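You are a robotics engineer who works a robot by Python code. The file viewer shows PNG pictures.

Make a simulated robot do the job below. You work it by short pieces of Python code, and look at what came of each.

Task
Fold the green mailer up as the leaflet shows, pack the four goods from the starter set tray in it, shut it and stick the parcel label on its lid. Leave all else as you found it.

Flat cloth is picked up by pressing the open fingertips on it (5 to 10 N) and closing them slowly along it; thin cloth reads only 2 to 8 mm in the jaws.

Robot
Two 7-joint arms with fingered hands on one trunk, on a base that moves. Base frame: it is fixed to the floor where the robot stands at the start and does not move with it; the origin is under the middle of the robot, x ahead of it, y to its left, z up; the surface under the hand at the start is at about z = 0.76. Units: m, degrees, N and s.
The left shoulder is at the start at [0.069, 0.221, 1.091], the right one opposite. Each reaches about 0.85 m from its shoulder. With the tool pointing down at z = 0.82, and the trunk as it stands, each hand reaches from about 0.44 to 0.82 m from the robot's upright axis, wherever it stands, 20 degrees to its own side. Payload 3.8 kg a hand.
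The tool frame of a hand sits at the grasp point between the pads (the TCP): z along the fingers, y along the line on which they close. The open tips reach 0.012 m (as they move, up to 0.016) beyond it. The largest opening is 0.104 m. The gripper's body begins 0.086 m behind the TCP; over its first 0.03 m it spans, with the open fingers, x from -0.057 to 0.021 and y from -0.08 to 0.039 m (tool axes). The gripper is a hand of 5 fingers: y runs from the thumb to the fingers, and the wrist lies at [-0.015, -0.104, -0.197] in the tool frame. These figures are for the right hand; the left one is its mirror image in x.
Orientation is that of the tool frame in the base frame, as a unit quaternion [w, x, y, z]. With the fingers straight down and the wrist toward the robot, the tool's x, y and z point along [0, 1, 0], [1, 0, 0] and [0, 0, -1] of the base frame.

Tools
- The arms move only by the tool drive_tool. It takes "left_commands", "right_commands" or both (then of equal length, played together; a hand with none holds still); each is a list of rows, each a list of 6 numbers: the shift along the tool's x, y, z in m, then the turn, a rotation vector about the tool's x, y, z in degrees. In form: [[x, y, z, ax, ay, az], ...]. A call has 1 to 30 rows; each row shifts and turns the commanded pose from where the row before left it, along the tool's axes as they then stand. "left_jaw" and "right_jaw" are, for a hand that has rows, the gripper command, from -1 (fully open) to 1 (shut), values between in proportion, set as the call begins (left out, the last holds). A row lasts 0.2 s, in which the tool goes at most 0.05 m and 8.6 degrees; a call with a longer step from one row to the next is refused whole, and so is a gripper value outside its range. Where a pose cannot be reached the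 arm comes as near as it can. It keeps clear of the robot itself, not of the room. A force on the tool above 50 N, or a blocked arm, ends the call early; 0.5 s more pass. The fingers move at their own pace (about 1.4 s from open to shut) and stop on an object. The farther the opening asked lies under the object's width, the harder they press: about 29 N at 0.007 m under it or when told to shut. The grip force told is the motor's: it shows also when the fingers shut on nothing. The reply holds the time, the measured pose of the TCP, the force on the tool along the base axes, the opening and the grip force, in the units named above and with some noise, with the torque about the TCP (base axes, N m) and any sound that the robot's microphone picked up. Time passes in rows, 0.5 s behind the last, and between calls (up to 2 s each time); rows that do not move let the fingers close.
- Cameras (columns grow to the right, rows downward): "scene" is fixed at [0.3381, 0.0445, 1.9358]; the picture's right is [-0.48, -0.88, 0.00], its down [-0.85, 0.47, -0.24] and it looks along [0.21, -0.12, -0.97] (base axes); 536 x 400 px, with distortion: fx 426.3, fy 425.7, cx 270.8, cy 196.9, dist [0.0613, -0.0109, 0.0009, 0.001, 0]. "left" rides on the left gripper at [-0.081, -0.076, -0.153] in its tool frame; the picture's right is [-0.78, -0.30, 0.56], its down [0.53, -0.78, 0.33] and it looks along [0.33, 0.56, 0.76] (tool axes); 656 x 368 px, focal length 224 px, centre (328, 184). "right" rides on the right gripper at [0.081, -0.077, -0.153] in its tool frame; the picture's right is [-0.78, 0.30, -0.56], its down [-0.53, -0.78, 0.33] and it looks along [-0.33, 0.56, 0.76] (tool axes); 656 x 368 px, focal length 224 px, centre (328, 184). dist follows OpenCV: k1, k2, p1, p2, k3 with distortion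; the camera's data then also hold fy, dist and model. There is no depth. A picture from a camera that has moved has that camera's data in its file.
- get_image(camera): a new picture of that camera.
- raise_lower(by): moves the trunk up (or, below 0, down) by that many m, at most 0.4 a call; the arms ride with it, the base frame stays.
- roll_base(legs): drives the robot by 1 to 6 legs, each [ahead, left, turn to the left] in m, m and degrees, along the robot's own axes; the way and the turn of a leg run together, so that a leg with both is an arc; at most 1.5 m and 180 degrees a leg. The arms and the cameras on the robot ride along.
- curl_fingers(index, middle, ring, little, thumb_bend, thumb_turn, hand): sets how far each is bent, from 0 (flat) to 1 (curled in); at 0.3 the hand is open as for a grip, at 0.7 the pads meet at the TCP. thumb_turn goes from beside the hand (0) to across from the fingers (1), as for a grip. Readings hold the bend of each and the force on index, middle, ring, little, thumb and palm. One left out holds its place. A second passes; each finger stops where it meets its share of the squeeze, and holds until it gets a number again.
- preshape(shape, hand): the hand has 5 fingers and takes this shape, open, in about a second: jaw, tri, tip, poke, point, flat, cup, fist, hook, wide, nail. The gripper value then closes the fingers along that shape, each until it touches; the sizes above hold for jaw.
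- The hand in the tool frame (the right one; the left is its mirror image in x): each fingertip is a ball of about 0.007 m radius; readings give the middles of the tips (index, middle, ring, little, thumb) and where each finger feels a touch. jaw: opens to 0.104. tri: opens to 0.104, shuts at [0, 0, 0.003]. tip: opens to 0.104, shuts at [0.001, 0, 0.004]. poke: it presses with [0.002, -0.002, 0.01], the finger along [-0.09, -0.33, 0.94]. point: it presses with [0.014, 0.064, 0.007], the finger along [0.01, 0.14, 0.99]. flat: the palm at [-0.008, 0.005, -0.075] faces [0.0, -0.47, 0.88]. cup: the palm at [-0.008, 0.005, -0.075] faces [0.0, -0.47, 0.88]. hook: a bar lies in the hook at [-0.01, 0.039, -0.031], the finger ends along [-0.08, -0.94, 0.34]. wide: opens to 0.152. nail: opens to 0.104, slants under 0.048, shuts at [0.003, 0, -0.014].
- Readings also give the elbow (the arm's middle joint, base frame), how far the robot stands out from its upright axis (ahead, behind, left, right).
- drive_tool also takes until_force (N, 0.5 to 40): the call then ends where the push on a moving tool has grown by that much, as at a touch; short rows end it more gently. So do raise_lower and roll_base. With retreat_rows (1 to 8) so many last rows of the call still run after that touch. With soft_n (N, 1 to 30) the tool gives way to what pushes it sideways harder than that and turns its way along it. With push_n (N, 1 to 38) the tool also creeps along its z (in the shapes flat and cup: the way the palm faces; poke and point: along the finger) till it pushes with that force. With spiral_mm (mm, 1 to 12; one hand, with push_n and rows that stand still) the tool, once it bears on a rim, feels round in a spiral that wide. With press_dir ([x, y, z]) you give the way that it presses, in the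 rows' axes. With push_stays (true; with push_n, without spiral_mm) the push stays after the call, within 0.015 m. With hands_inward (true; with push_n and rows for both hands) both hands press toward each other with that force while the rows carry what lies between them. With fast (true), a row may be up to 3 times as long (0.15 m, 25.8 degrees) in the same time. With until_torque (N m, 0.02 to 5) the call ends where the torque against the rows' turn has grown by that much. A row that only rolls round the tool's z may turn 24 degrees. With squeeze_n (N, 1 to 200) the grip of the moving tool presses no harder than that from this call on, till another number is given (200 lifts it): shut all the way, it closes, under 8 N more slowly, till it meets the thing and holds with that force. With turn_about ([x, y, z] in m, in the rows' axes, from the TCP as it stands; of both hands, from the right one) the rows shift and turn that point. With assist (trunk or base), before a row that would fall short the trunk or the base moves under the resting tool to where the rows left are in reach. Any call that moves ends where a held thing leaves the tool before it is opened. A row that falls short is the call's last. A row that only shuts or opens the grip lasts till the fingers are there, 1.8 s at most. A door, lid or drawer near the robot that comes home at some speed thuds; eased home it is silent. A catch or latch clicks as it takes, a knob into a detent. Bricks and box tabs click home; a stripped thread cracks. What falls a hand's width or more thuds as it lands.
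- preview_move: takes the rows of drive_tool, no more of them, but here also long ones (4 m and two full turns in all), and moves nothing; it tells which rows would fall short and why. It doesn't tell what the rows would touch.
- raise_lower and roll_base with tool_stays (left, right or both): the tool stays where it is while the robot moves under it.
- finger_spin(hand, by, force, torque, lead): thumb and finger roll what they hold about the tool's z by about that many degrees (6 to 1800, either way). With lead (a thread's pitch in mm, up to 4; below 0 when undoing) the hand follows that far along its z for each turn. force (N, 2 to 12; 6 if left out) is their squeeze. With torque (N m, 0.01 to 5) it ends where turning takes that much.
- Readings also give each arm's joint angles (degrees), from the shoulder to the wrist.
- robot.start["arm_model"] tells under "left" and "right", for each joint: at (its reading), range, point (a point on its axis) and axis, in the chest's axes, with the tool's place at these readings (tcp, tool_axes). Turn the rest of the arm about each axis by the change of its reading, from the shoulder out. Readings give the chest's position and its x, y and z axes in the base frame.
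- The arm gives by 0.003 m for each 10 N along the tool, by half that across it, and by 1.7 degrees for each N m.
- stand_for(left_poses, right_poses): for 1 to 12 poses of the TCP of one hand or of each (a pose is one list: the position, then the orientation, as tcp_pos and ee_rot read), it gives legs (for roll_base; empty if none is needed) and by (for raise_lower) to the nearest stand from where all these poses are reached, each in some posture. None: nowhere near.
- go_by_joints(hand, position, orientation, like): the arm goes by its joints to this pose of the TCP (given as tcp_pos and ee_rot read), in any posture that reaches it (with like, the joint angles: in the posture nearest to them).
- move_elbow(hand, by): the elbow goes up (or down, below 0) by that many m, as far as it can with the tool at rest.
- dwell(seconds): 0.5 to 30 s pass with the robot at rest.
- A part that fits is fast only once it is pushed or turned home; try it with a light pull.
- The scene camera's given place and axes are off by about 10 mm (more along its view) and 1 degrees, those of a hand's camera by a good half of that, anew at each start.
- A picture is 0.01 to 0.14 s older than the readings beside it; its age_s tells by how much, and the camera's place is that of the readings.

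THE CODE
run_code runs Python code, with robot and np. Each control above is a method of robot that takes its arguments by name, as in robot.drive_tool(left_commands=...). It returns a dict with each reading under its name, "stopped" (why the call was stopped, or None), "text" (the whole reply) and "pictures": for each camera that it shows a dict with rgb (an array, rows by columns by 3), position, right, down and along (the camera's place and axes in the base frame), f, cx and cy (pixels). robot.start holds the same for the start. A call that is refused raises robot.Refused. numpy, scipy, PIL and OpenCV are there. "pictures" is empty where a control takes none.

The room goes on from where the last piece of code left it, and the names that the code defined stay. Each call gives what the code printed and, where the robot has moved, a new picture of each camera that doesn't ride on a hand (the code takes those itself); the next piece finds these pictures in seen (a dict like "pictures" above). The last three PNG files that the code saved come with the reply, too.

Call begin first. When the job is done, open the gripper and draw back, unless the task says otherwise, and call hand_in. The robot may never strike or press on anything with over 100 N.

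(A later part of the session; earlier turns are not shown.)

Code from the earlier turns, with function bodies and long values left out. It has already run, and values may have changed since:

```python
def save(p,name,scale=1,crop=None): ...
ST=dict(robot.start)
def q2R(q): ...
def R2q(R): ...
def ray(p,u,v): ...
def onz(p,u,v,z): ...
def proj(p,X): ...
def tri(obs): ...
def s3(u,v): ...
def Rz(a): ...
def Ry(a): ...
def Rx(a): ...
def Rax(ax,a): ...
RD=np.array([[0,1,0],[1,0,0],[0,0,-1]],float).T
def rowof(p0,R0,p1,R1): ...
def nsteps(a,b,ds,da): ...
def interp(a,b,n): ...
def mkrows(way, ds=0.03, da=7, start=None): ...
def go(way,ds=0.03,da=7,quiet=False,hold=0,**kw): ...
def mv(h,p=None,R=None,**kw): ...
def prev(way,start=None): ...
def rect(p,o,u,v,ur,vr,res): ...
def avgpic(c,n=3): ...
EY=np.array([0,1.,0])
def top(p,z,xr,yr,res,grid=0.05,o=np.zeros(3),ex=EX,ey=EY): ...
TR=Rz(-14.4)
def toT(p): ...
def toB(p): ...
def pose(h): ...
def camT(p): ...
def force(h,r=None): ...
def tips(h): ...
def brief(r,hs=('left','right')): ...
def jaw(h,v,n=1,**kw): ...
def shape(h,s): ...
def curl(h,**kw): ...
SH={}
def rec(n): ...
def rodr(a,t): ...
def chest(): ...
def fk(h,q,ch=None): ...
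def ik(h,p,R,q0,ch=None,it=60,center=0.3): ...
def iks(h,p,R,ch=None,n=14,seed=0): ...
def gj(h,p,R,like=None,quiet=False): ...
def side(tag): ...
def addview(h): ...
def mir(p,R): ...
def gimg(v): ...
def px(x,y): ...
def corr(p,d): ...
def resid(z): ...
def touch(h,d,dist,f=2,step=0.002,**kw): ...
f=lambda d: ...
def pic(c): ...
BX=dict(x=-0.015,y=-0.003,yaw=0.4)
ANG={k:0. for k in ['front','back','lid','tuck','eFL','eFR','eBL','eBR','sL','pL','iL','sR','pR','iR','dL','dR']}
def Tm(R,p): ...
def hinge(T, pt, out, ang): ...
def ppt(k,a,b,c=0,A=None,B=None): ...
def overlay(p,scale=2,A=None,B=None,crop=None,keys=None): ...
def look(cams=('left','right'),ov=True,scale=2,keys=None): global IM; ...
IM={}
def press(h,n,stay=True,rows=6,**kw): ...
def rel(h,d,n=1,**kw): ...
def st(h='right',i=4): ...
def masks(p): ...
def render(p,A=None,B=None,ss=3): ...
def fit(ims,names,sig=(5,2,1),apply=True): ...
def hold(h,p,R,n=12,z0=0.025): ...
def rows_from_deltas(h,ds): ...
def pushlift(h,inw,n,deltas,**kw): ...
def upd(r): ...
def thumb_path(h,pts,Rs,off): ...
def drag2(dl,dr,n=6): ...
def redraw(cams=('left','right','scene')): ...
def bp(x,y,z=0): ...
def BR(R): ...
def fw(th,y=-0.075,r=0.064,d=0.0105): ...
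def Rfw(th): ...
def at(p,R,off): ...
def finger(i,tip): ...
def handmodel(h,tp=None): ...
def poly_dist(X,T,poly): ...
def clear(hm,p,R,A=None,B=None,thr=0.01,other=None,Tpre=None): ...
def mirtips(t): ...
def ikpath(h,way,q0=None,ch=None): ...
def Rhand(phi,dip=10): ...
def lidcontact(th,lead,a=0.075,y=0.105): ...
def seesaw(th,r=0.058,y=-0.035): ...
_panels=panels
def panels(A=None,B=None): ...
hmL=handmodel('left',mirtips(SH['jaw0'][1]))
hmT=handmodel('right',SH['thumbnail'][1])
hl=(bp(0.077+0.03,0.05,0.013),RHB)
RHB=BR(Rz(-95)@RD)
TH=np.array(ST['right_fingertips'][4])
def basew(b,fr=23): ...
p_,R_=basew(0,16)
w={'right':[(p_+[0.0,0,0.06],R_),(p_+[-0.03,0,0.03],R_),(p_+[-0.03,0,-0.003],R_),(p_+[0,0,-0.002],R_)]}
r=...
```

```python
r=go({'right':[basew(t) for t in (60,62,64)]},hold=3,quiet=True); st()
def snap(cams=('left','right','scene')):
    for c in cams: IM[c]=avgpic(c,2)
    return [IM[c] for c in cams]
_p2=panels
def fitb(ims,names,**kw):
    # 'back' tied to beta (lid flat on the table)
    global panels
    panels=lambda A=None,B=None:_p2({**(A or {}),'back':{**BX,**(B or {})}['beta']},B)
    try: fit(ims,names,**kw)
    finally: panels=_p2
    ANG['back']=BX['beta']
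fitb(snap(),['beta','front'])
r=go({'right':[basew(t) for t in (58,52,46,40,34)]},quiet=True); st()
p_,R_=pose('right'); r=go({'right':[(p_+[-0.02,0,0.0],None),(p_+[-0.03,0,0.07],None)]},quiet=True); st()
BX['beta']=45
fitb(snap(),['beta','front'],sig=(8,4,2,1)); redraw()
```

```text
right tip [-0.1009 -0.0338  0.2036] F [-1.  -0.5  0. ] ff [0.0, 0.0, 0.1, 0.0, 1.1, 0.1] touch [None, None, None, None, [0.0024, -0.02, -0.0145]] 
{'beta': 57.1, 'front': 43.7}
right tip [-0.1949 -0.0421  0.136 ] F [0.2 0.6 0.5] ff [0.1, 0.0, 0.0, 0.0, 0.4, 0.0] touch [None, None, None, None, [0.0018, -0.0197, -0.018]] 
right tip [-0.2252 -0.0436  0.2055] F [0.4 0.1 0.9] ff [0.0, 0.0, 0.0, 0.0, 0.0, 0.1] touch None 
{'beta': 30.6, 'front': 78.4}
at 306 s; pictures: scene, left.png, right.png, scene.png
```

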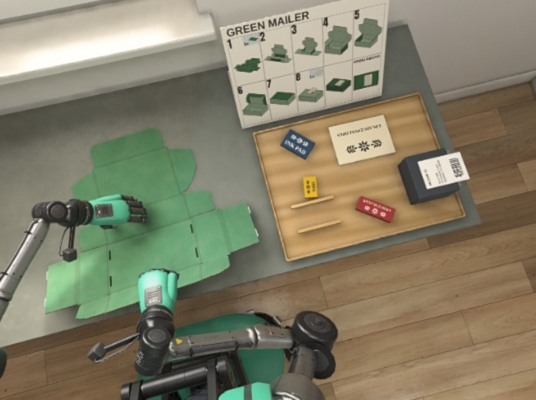

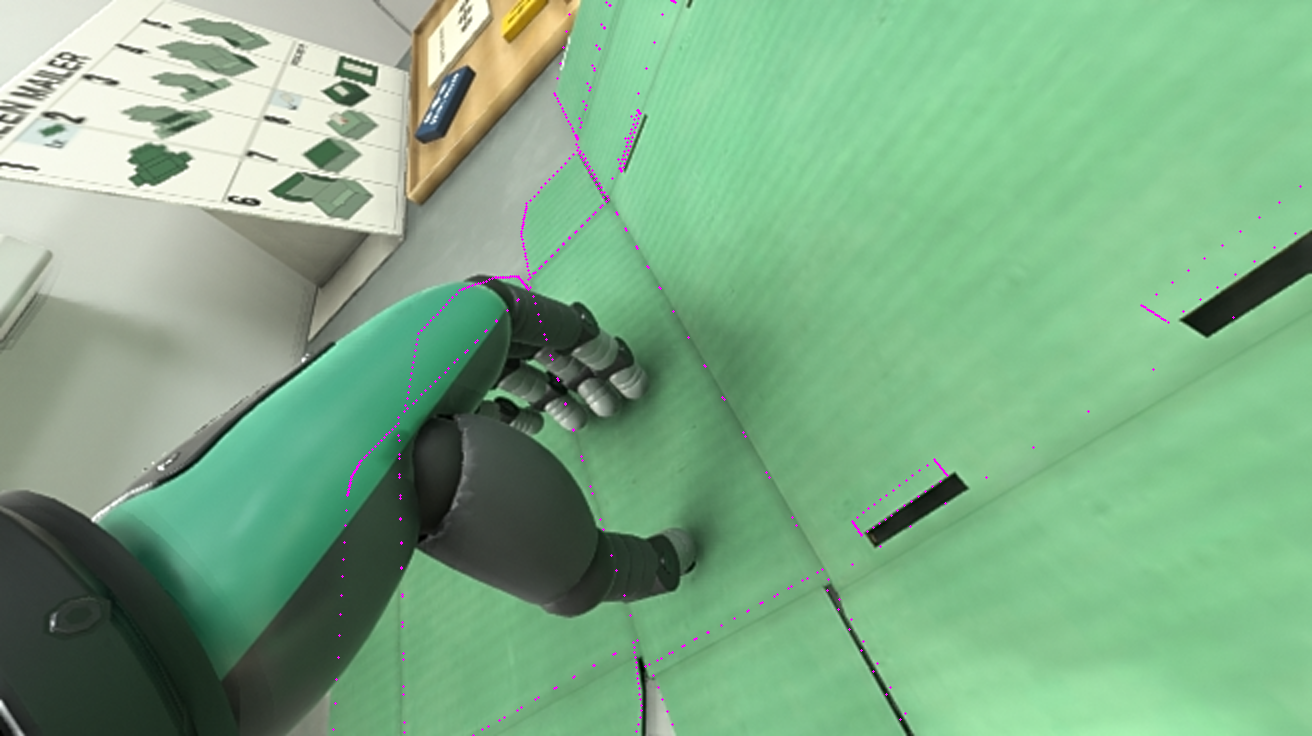

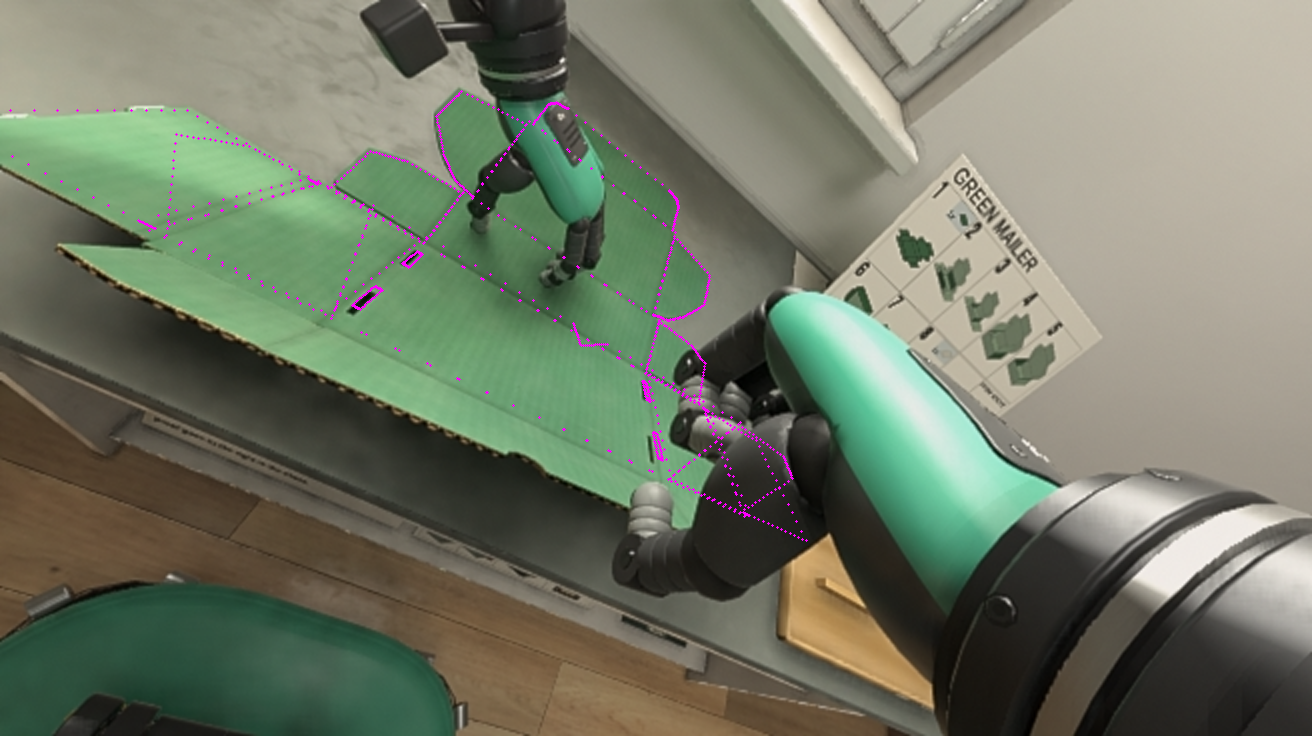

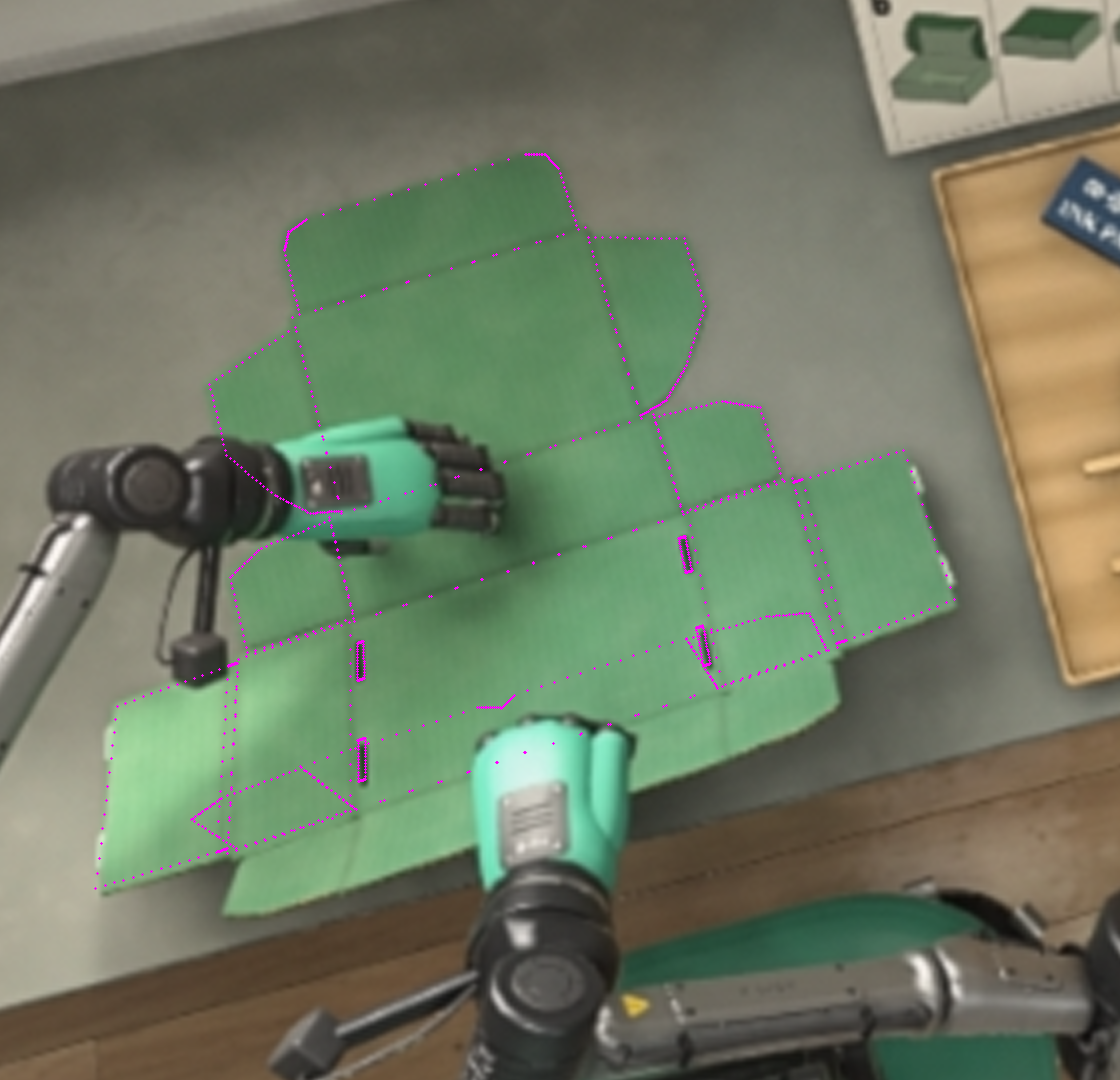

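```python
ANG['front']=20; BX['beta']=29.5; ANG['back']=29.5
shape('right','flat'); curl('right',index=0.02,middle=0.0,ring=0.0,little=0.25); rec('hold')
hmR=handmodel('right'); IDX=np.array(ST['right_fingertips'][0])
go({'left':[(pose('left')[0]+[0,0,0.05],None),(bp(0.13,0.25,0.15),None)]},ds=0.02,quiet=True)
jaw('left',0.05); curl('left',little=0.95); hmL=handmodel('left'); MID=np.array(ST['left_fingertips'][1])
B0={'beta':0}
def lidcontact(th,lead,a=0.075,y=0.108): return ppt('lid',a,y,-0.0085,A={'back':th,'lid':lead},B=B0)
p_,R_=at(lidcontact(22,8),Rhand(50,5),MID)
pre=(p_+BR(np.eye(3))@[0,0.12,0.015],R_)
r=prev({'left':[pre]}); assert 'every row is in reach' in r['text']
go({'left':[pre]})
def holdw(b):
    return at(ppt('base',0.005,0.02,0.0095,B={'beta':b}),BR(Rz(12)@Ry(b*0.9)@RD),IDX)
for b in (29.5,15,0): print(b,clear(hmR,*holdw(b),B={'beta':b},thr=0.008))
p_,R_=holdw(29.5)
w={'right':[(p_+[-0.01,0,0.09],R_),(p_+[0,0,0.012],R_)]+[holdw(b) for b in (28,24,20,16,12,8,5)]}
r=prev(w)
```

```text
hold [0.03, 0.0, 0.0, 0.29, 0.71, 0.0] 0.0385 [[0.0108, 0.094, -0.0221], [-0.0104, 0.1057, -0.0206], [-0.0322, 0.0978, -0.0234], [-0.048, 0.0555, -0.0192], [0.0406, 0.0559, -0.0469]]
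every row is in reach
left fingertips at the last pose, as now bent (base frame): [[0.839, 0.444, 0.847], [0.829, 0.447, 0.834], [0.819, 0.454, 0.821], [0.787, 0.482, 0.846], [0.786, 0.451, 0.884]]
left p [0.0752 0.2416 0.1047] F [ 0.3 -0.7  0.1] w 0.0493 g 0.1 ff [0.1, 0.1, 0.0, 0.1, 0.0, 0.0] j [41, 43, -46, 53, 130, -49, 28]
29.5 [(2, 'base', 'indextip'), (3, 'base', 'littletip'), (3, 'base', 'middletip'), (8, 'base', 'ringtip')]
15 [(1, 'base', 'littletip'), (2, 'base', 'indextip'), (2, 'base', 'middletip'), (5, 'base', 'ringtip')]
0 [(-1, 'base', 'littletip'), (0, 'base', 'middletip'), (0, 'table', 'littletip'), (2, 'base', 'indextip'), (2, 'table', 'middletip'), (3, 'base', 'ringtip'), (3, 'table', 'indextip'), (4, 'table', 'ringtip')]
every row is in reach
right fingertips at the last pose, as now bent (base frame): [[0.587, 0.279, 0.778], [0.599, 0.257, 0.775], [0.593, 0.235, 0.779], [0.553, 0.218, 0.778], [0.55, 0.306, 0.806]]
at 319 s; pictures: scene
```

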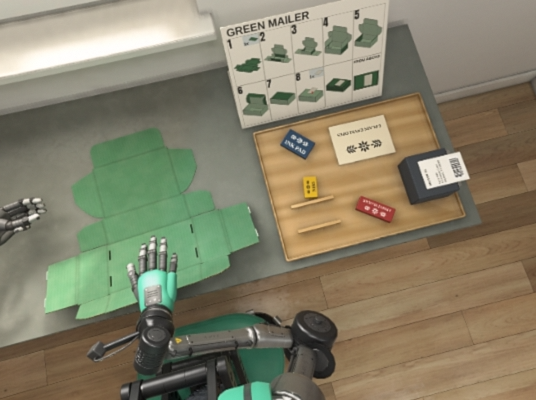

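```python
go(w,ds=0.015,quiet=True); st('right',0)
r=touch('right',[0,0,-1],0.02,3,0.0012); st('right',0)
r=press('right',16,press_dir=[0,0,1]); brief(r,['right']); print(tips('right').round(3))
BX['beta']=0; ANG['back']=26
fit(snap(),['x','y','yaw','back','lid'],sig=(8,4,2,1)); redraw()
```

```text
right tip [-0.0981  0.0168  0.0181] F [-0.4 -0.  -0.8] ff [0.0, 0.0, 0.0, 0.0, 0.0, 0.0] touch None 
right tip [-0.0993  0.0174  0.0112] F [ 0.7 -0.4  3. ] ff [0.0, 2.9, 0.1, 0.0, 0.0, 0.1] touch [None, [-0.0112, 0.1061, -0.0144], None, None, None] stopped in row 9 (right hand): the force on the tool changed by as much as was asked; the commanded pose now lies on the row's line, as far along as the tool got
right p [-0.1846 -0.0201 -0.0114] F [-1.7 -1.5 13.6] w 0.0384 g 6.2 ff [1.0, 11.5, 0.0, 0.9, 0.0, 0.1] j [18, 33, -66, 115, -2, -68, 56]
[[-0.099  0.017  0.008]
 [-0.078  0.     0.006]
 [-0.08  -0.023  0.011]
 [-0.114 -0.049  0.007]
 [-0.142  0.035  0.034]]
{'x': -0.099, 'y': -0.0018, 'yaw': 4.6, 'back': 32.4, 'lid': -9.2}
at 327 s; pictures: scene, left.png, right.png, scene.png
```

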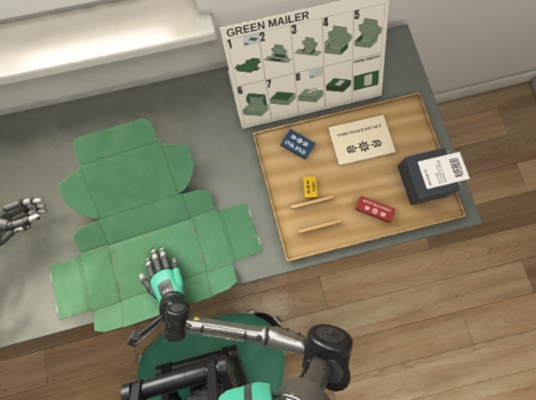

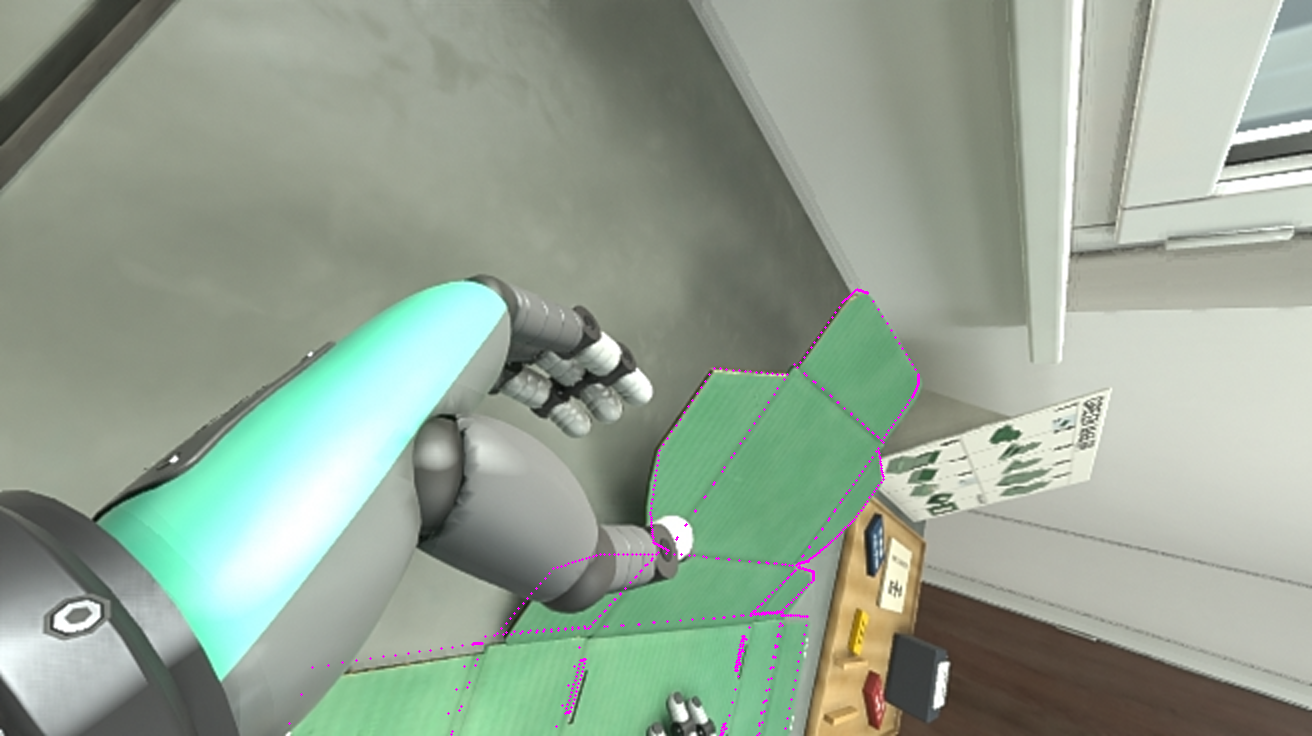

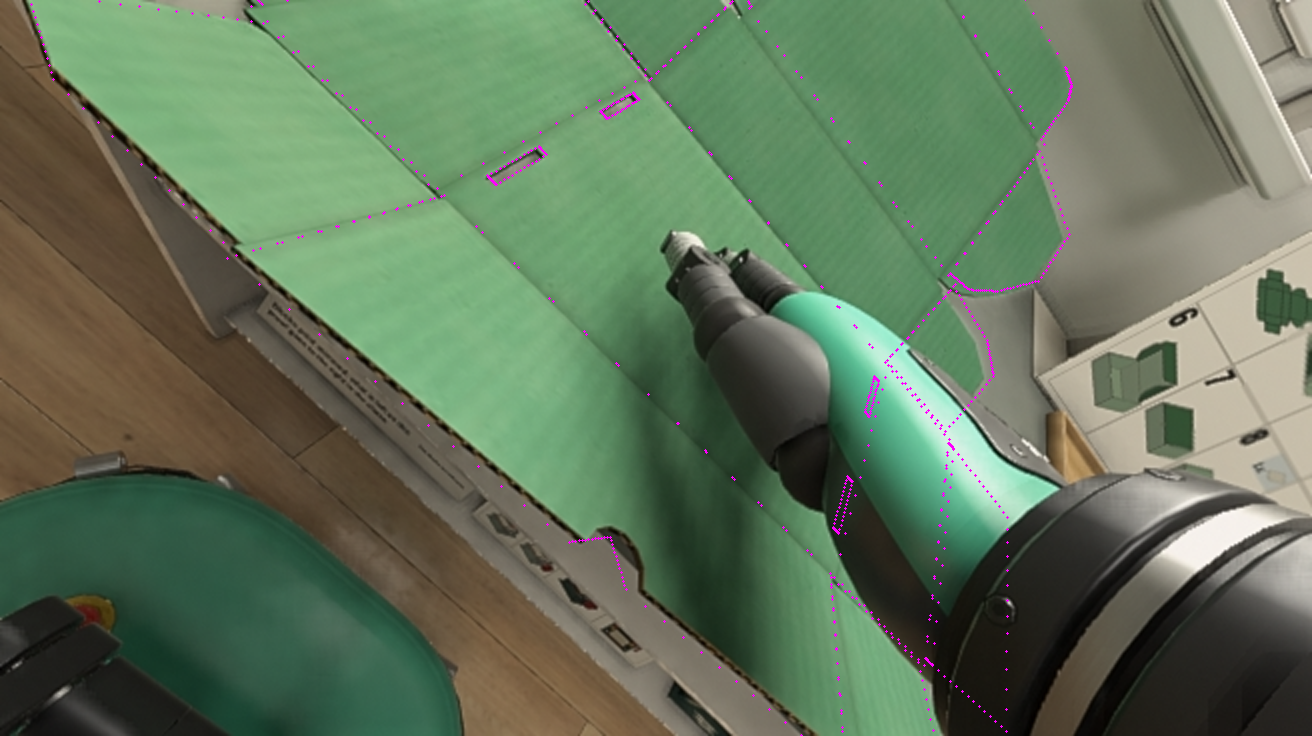

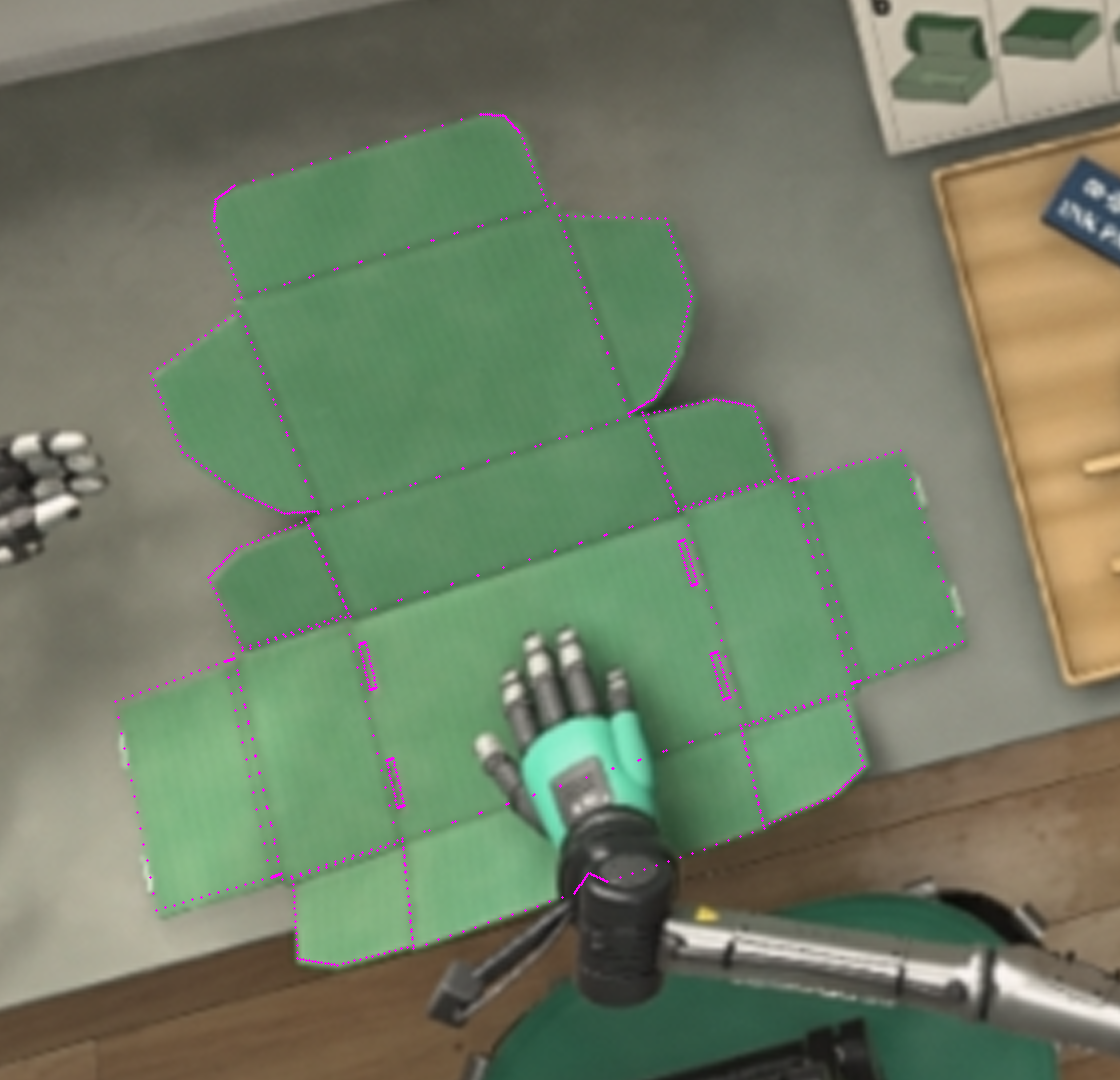

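```python
def turnhold(h,Rw,pt,n,**kw):
    p,R=pose(h); R2=Rw@R; p2=pt+Rw@(p-pt)
    rows=mkrows({h:[(p2,R2)]},da=1.0)[h]+[[0]*6]*4
    return upd(robot.drive_tool(**{h+'_commands':rows},push_n=n,push_stays=True,press_dir=[float(x) for x in R2.T@[0,0,-1]],**kw))
r=turnhold('right',Rax(Rz(17)@EY,-2.5),tips('right')[1],18); brief(r,['right'])
hmR=handmodel('right'); pR=pose('right')
def lidw(th,ld,dz=0):
    phi=np.interp(th+ld,[23,137],[48,118]); return at(lidcontact(th,ld,a=0.065)+[0,0,dz],Rhand(phi,4),MID)
print(clear(hmL,*lidw(32,-9,-0.012),thr=0.008))
SEQ=[(32,-9),(38,2),(45,8),(55,12),(65,13),(75,14),(85,14),(95,14),(105,15),(113,15),(120,15)]
for th,ld in SEQ[1::2]+SEQ[-1:]: print(th,clear(hmL,*lidw(th,ld),A={'back':th,'lid':ld},thr=0.003,other=(hmR,*pR)),clear(hmR,*pR,A={'back':th,'lid':ld},thr=0.02)[8:])
p_,R_=lidw(32,-9,-0.012)
w={'left':[(p_+BR(np.eye(3))@[0,0.11,0],R_),(p_,R_)]}
r=prev({'left':w['left']+[lidw(*s_) for s_ in SEQ]})
```

```text
right p [-0.1849 -0.0208 -0.0209] F [-1.8 -0.3 17.4] w 0.04 g 8.3 ff [0.0, 5.6, 7.5, 3.3, 0.0, 0.0] j [17, 33, -66, 114, -7, -66, 58]
[(-5, 'dL', 'little'), (-5, 'dL', 'littletip'), (2, 'dL', 'index'), (5, 'dL', 'indextip'), (5, 'lid', 'indextip')]
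38 [(-7, 'dL', 'index'), (-5, 'dL', 'indextip'), (-5, 'lid', 'indextip'), (-3, 'dL', 'little'), (1, 'dL', 'middletip'), (1, 'lid', 'middletip')] [(9, 'base', 'middle'), (9, 'base', 'ring'), (11, 'base', 'little'), (11, 'table', 'middle'), (11, 'table', 'ring'), (13, 'table', 'little'), (14, 'base', 'index'), (15, 'table', 'index'), (16, 'base', 'thumbtip'), (18, 'table', 'thumbtip'), (20, 'base', 'thumb')]
55 [(-2, 'dL', 'index'), (-2, 'dL', 'indextip'), (-2, 'lid', 'indextip'), (0, 'dL', 'little'), (1, 'dL', 'middletip'), (1, 'lid', 'middletip')] [(9, 'base', 'middle'), (9, 'base', 'ring'), (11, 'base', 'little'), (11, 'table', 'middle'), (11, 'table', 'ring'), (13, 'table', 'little'), (14, 'base', 'index'), (15, 'table', 'index'), (16, 'base', 'thumbtip'), (18, 'table', 'thumbtip'), (20, 'base', 'thumb')]
75 [(0, 'dL', 'indextip'), (0, 'lid', 'indextip'), (1, 'dL', 'little'), (1, 'dL', 'middletip'), (1, 'dL', 'ringtip'), (1, 'lid', 'middletip'), (3, 'dL', 'index')] [(9, 'base', 'middle'), (9, 'base', 'ring'), (11, 'base', 'little'), (11, 'table', 'middle'), (11, 'table', 'ring'), (13, 'table', 'little'), (14, 'base', 'index'), (15, 'table', 'index'), (16, 'base', 'thumbtip'), (18, 'table', 'thumbtip'), (20, 'base', 'thumb')]
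95 [(-1, 'dL', 'ringtip'), (1, 'dL', 'middletip'), (1, 'lid', 'middletip'), (2, 'dL', 'indextip'), (2, 'dL', 'little'), (2, 'lid', 'indextip'), (2, 'lid', 'ringtip')] [(9, 'base', 'middle'), (9, 'base', 'ring'), (11, 'base', 'little'), (11, 'table', 'middle'), (11, 'table', 'ring'), (13, 'table', 'little'), (14, 'base', 'index'), (15, 'table', 'index'), (16, 'base', 'thumbtip'), (18, 'table', 'thumbtip'), (20, 'base', 'thumb')]
113 [(-3, 'dL', 'ringtip'), (1, 'dL', 'middletip'), (1, 'lid', 'middletip'), (1, 'lid', 'ringtip'), (3, 'dL', 'little')] [(9, 'base', 'middle'), (9, 'base', 'ring'), (11, 'base', 'little'), (11, 'table', 'middle'), (11, 'table', 'ring'), (13, 'table', 'little'), (14, 'base', 'index'), (15, 'table', 'index'), (16, 'base', 'thumbtip'), (18, 'table', 'thumbtip'), (20, 'base', 'thumb')]
120 [(-4, 'dL', 'ringtip'), (1, 'dL', 'middletip'), (1, 'lid', 'middletip'), (1, 'lid', 'ringtip')] [(9, 'base', 'middle'), (9, 'base', 'ring'), (11, 'base', 'little'), (11, 'table', 'middle'), (11, 'table', 'ring'), (13, 'table', 'little'), (14, 'base', 'index'), (15, 'table', 'index'), (16, 'base', 'thumbtip'), (18, 'table', 'thumbtip'), (20, 'base', 'thumb')]
every row is in reach
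left fingertips at the last pose, as now bent (base frame): [[0.592, 0.367, 0.892], [0.601, 0.367, 0.878], [0.609, 0.37, 0.863], [0.583, 0.437, 0.842], [0.539, 0.38, 0.859]]
at 329 s; pictures: scene
```

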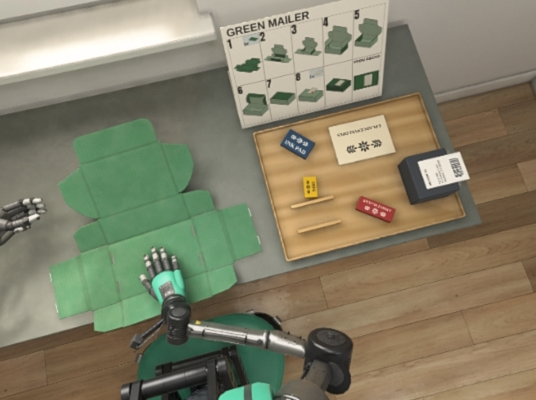

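```python
curl('left',little=0.48); hmL=handmodel('left')
p_,R_=lidw(32,-9,-0.012); print(clear(hmL,p_,R_,thr=0.008))
go({'left':[(p_+BR(np.eye(3))@[0,0.11,0],R_)]},quiet=True)
r=go({'left':[(p_,R_)]},ds=0.01,quiet=True,until_force=3); st('left',1)
r=go({'left':[lidw(*s_) for s_ in SEQ[:5]]},ds=0.008,quiet=True,hold=2); st('left',1)
ANG.update(back=65,lid=13)
fit(snap(),['x','y','yaw','back','lid'],sig=(8,4,2,1)); redraw()
```

```text
[(2, 'dL', 'index'), (5, 'dL', 'indextip'), (5, 'lid', 'indextip'), (8, 'dL', 'littletip')]
left tip [0.0967 0.123  0.0463] F [-1.1  0.3 -0.1] ff [0.4, 0.0, 0.0, 0.0, 0.0, 0.1] touch [[-0.0134, 0.026, -0.0604], None, None, None, None] 
left tip [0.0226 0.1163 0.1302] F [ 0.7  1.1 -0.3] ff [1.5, 0.1, 0.1, 0.0, 0.1, 0.0] touch [[-0.0063, 0.0282, 0.004], None, None, None, None] 
{'x': -0.0978, 'y': -0.0012, 'yaw': 4.5, 'back': 73.5, 'lid': -1.0}
at 342 s; pictures: scene, left.png, right.png, scene.png
```

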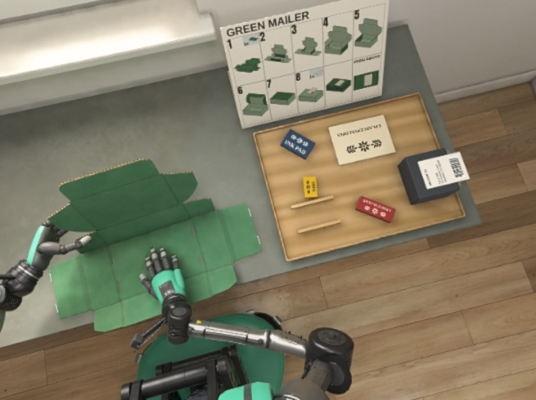

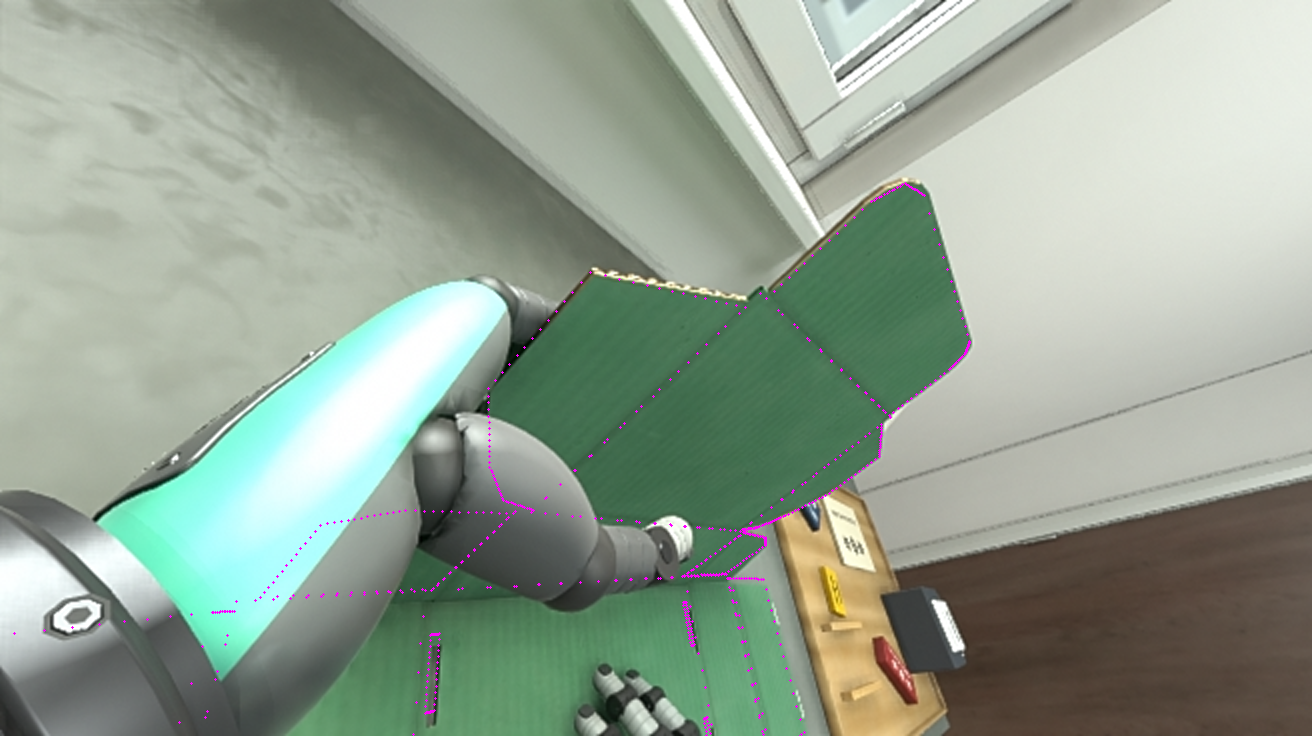

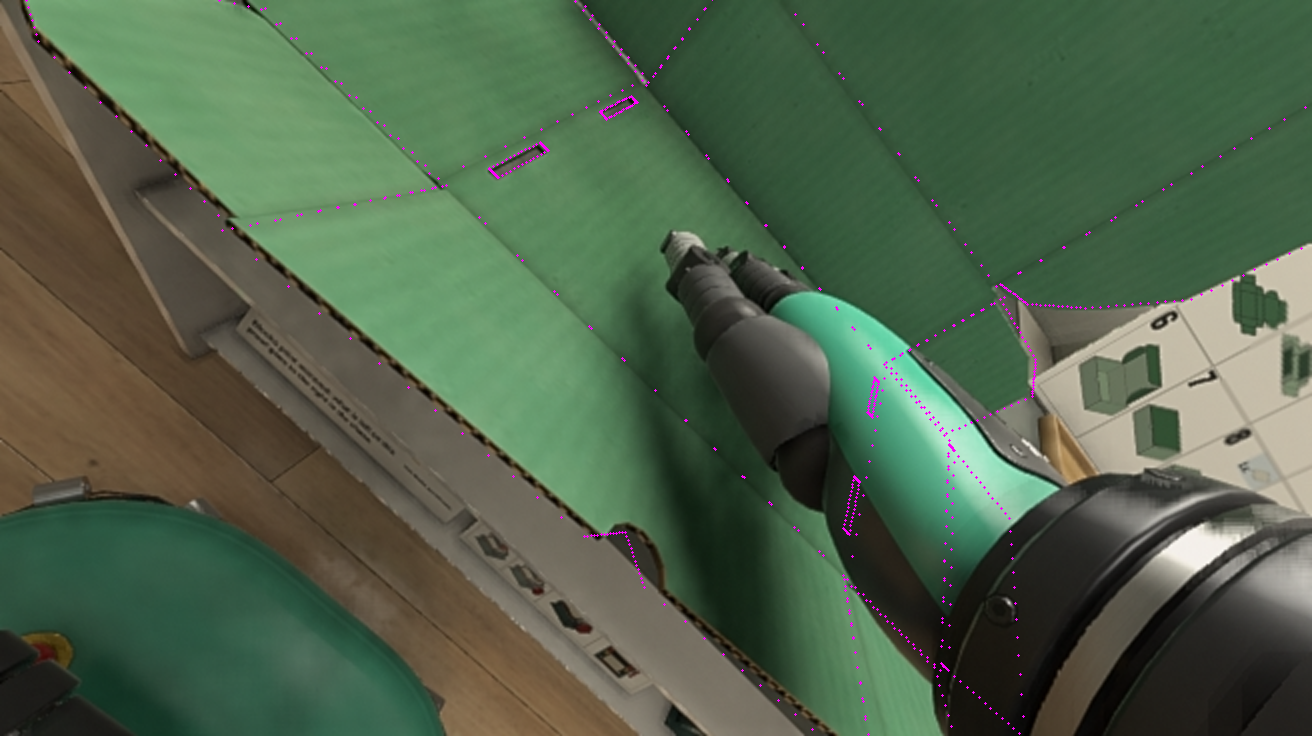

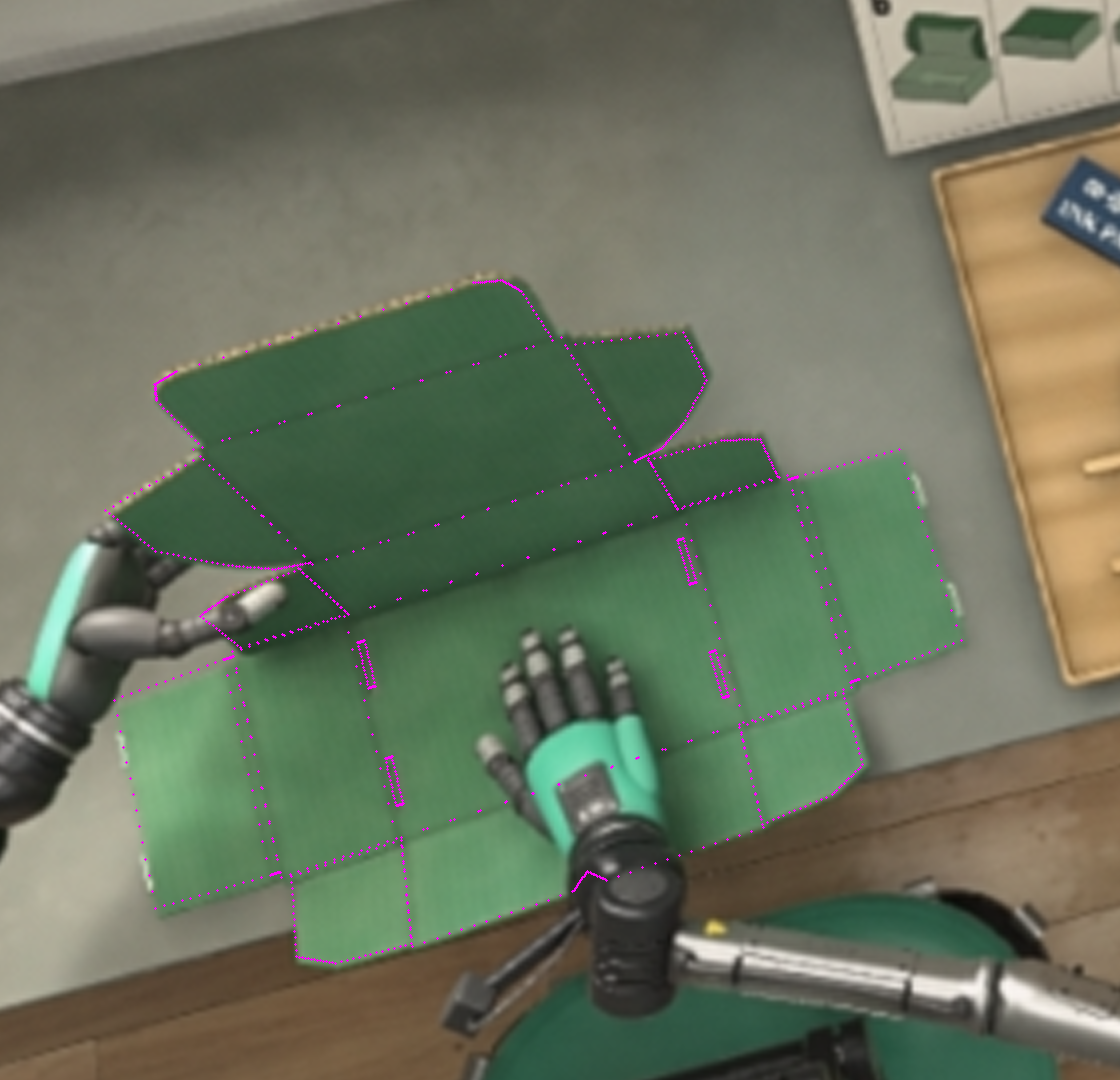

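```python
def lidw(th,ld=4,dz=0):
    phi=np.interp(th+ld,[23,137],[48,125]); return at(lidcontact(th,ld,a=0.065)+[0,0,dz],Rhand(phi,4),MID)
r=go({'left':[lidw(t) for t in range(75,112,5)]+[lidw(112)]},ds=0.008,quiet=True,hold=2); st('left',1); brief(r,['right'])
ANG.update(back=112,lid=4)
fit(snap(),['x','y','yaw','back','lid'],sig=(8,4,2,1)); redraw(['scene'])
r=go({'left':[lidw(t) for t in range(108,66,-5)]},ds=0.012,quiet=True,hold=2); st('left',1)
ANG.update(back=88,lid=-2)
fit(snap(),['back','lid'],sig=(8,4,2,1)); redraw(['left','right'])
```

```text
left tip [-0.0764  0.1093  0.1362] F [1.9 0.4 1. ] ff [0.2, 0.6, 0.6, 0.0, 0.0, 0.1] touch [None, [0.0121, 0.0259, 0.0033], [0.0275, 0.0269, 0.0018], None, None] 
right p [-0.1841 -0.019  -0.0187] F [-0.   0.5 16.9] w 0.0392 g 8.7 ff [3.0, 10.2, 0.7, 3.1, 0.1, 0.0] j [16, 33, -66, 114, -7, -65, 58]
{'x': -0.0983, 'y': -0.0011, 'yaw': 4.2, 'back': 112.3, 'lid': 2.5}
left tip [0.027  0.1169 0.1281] F [ 0.  -0.5 -0.1] ff [0.2, 0.0, 0.1, 0.0, 0.0, 0.0] touch None 
{'back': 86.6, 'lid': -6.7}
at 350 s; pictures: scene, scene.png, left.png, right.png
```

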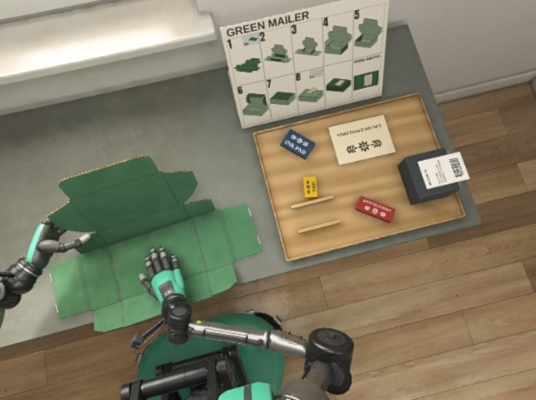

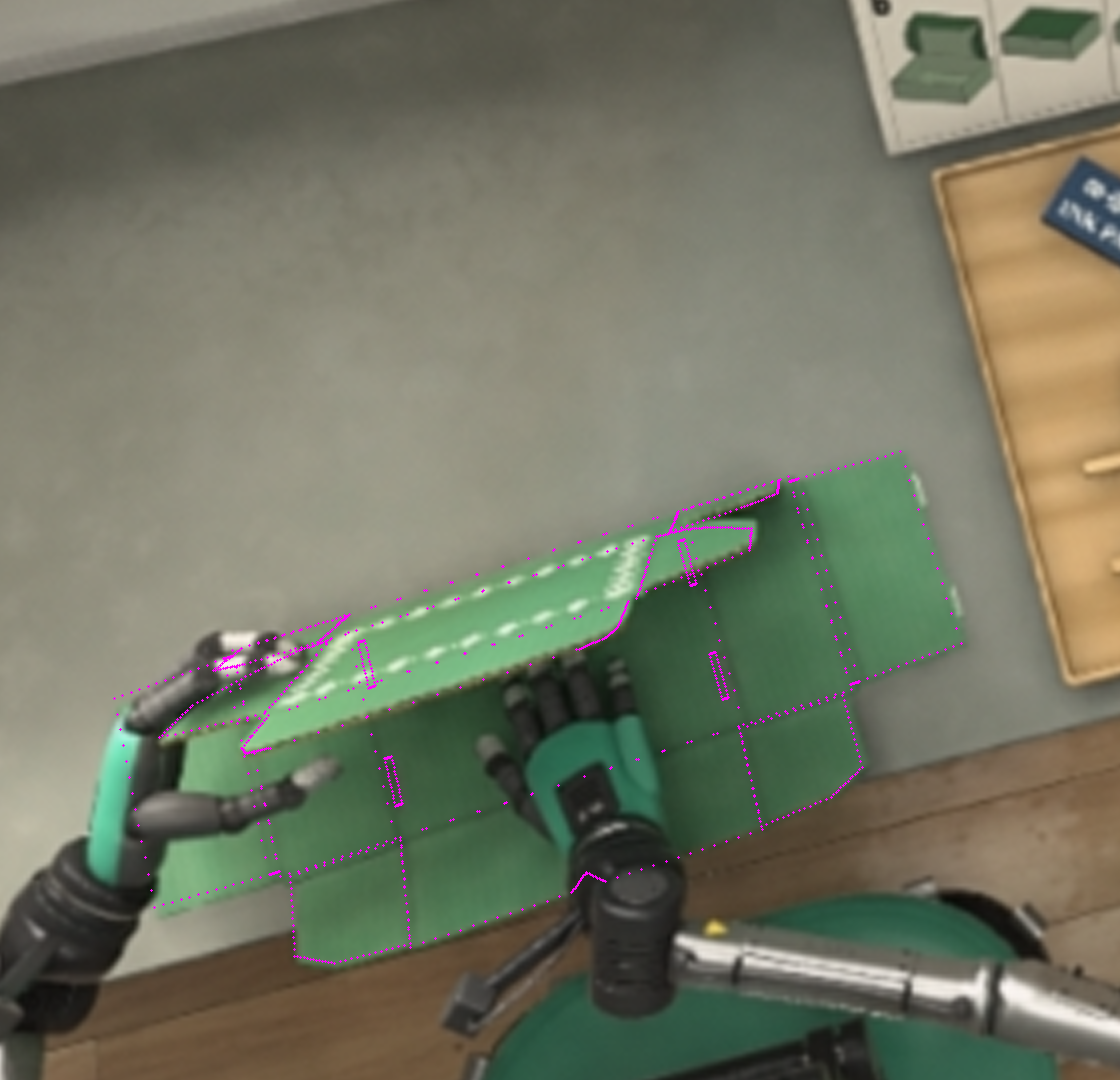

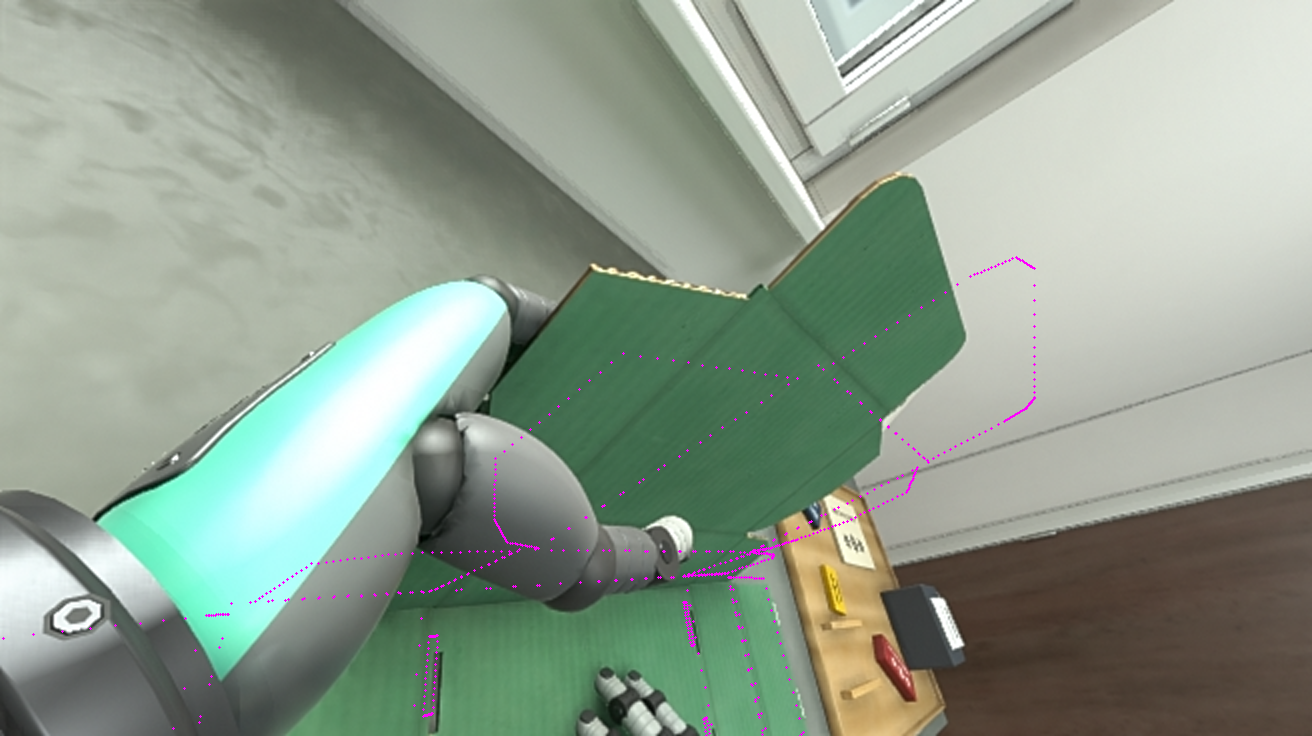

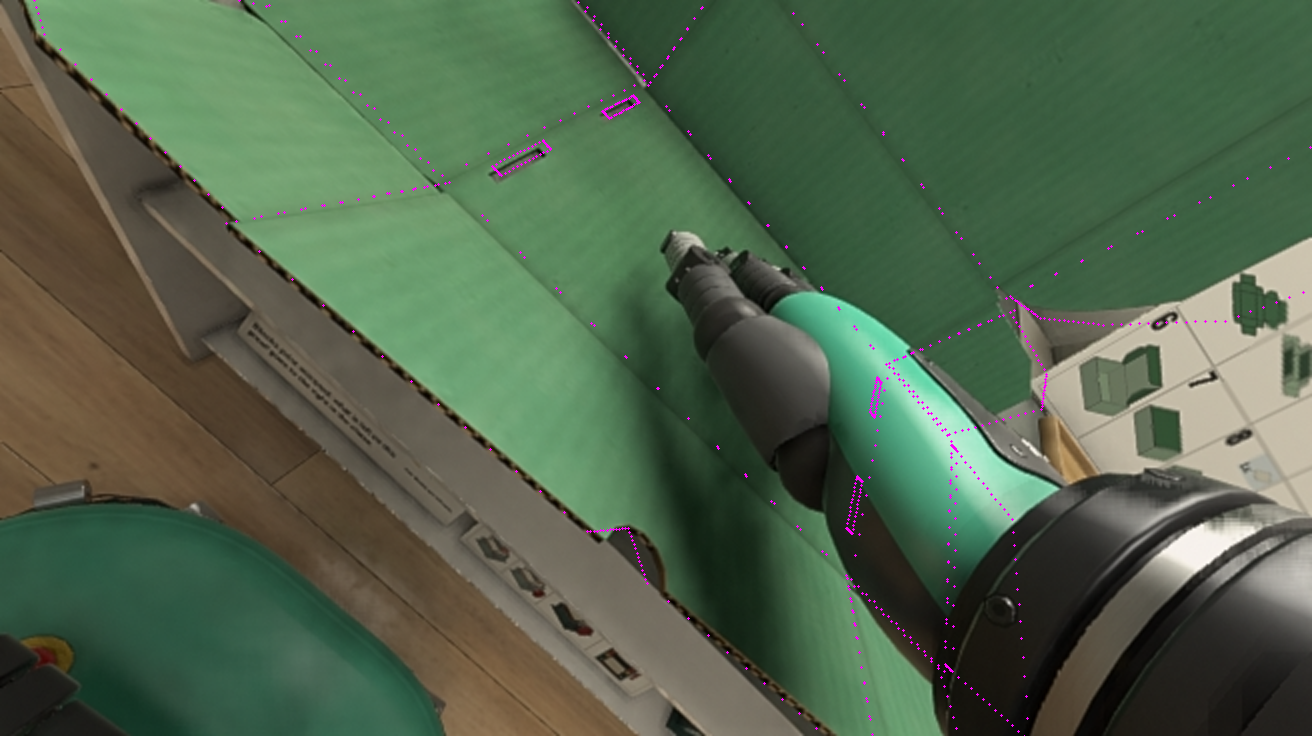

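```python
def cost(ims,A=None,B=None,M=None):
    M=M or [masks(p) for p in ims]
    return sum(float((np.abs(render(p,A,B,ss=1)-m[0])*m[1]).sum())*(4 if 'dist' in p else 1) for p,m in zip(ims,M))
def scan(ims,name,vals):
    M=[masks(p) for p in ims]
    c=[cost(ims,{name:v},None,M) if name in ANG else cost(ims,None,{name:v},M) for v in vals]
    v=float(vals[int(np.argmin(c))]); (ANG if name in ANG else BX)[name]=v; return v
r=go({'left':[lidw(t) for t in range(64,48,-5)]},ds=0.012,quiet=True,hold=2); st('left',1)
ims=snap(); ANG['lid']=-2; scan(ims,'back',np.arange(40,100,3.)); fit(ims,['back','lid'],sig=(4,2,1)); redraw(['left','scene'])
```

```text
left tip [0.0643 0.1191 0.106 ] F [-0.1 -0.7 -0.4] ff [0.0, 0.0, 0.0, 0.0, 0.1, 0.0] touch None 
{'back': 72.0, 'lid': -3.5}
at 353 s; pictures: scene, left.png, scene.png
```

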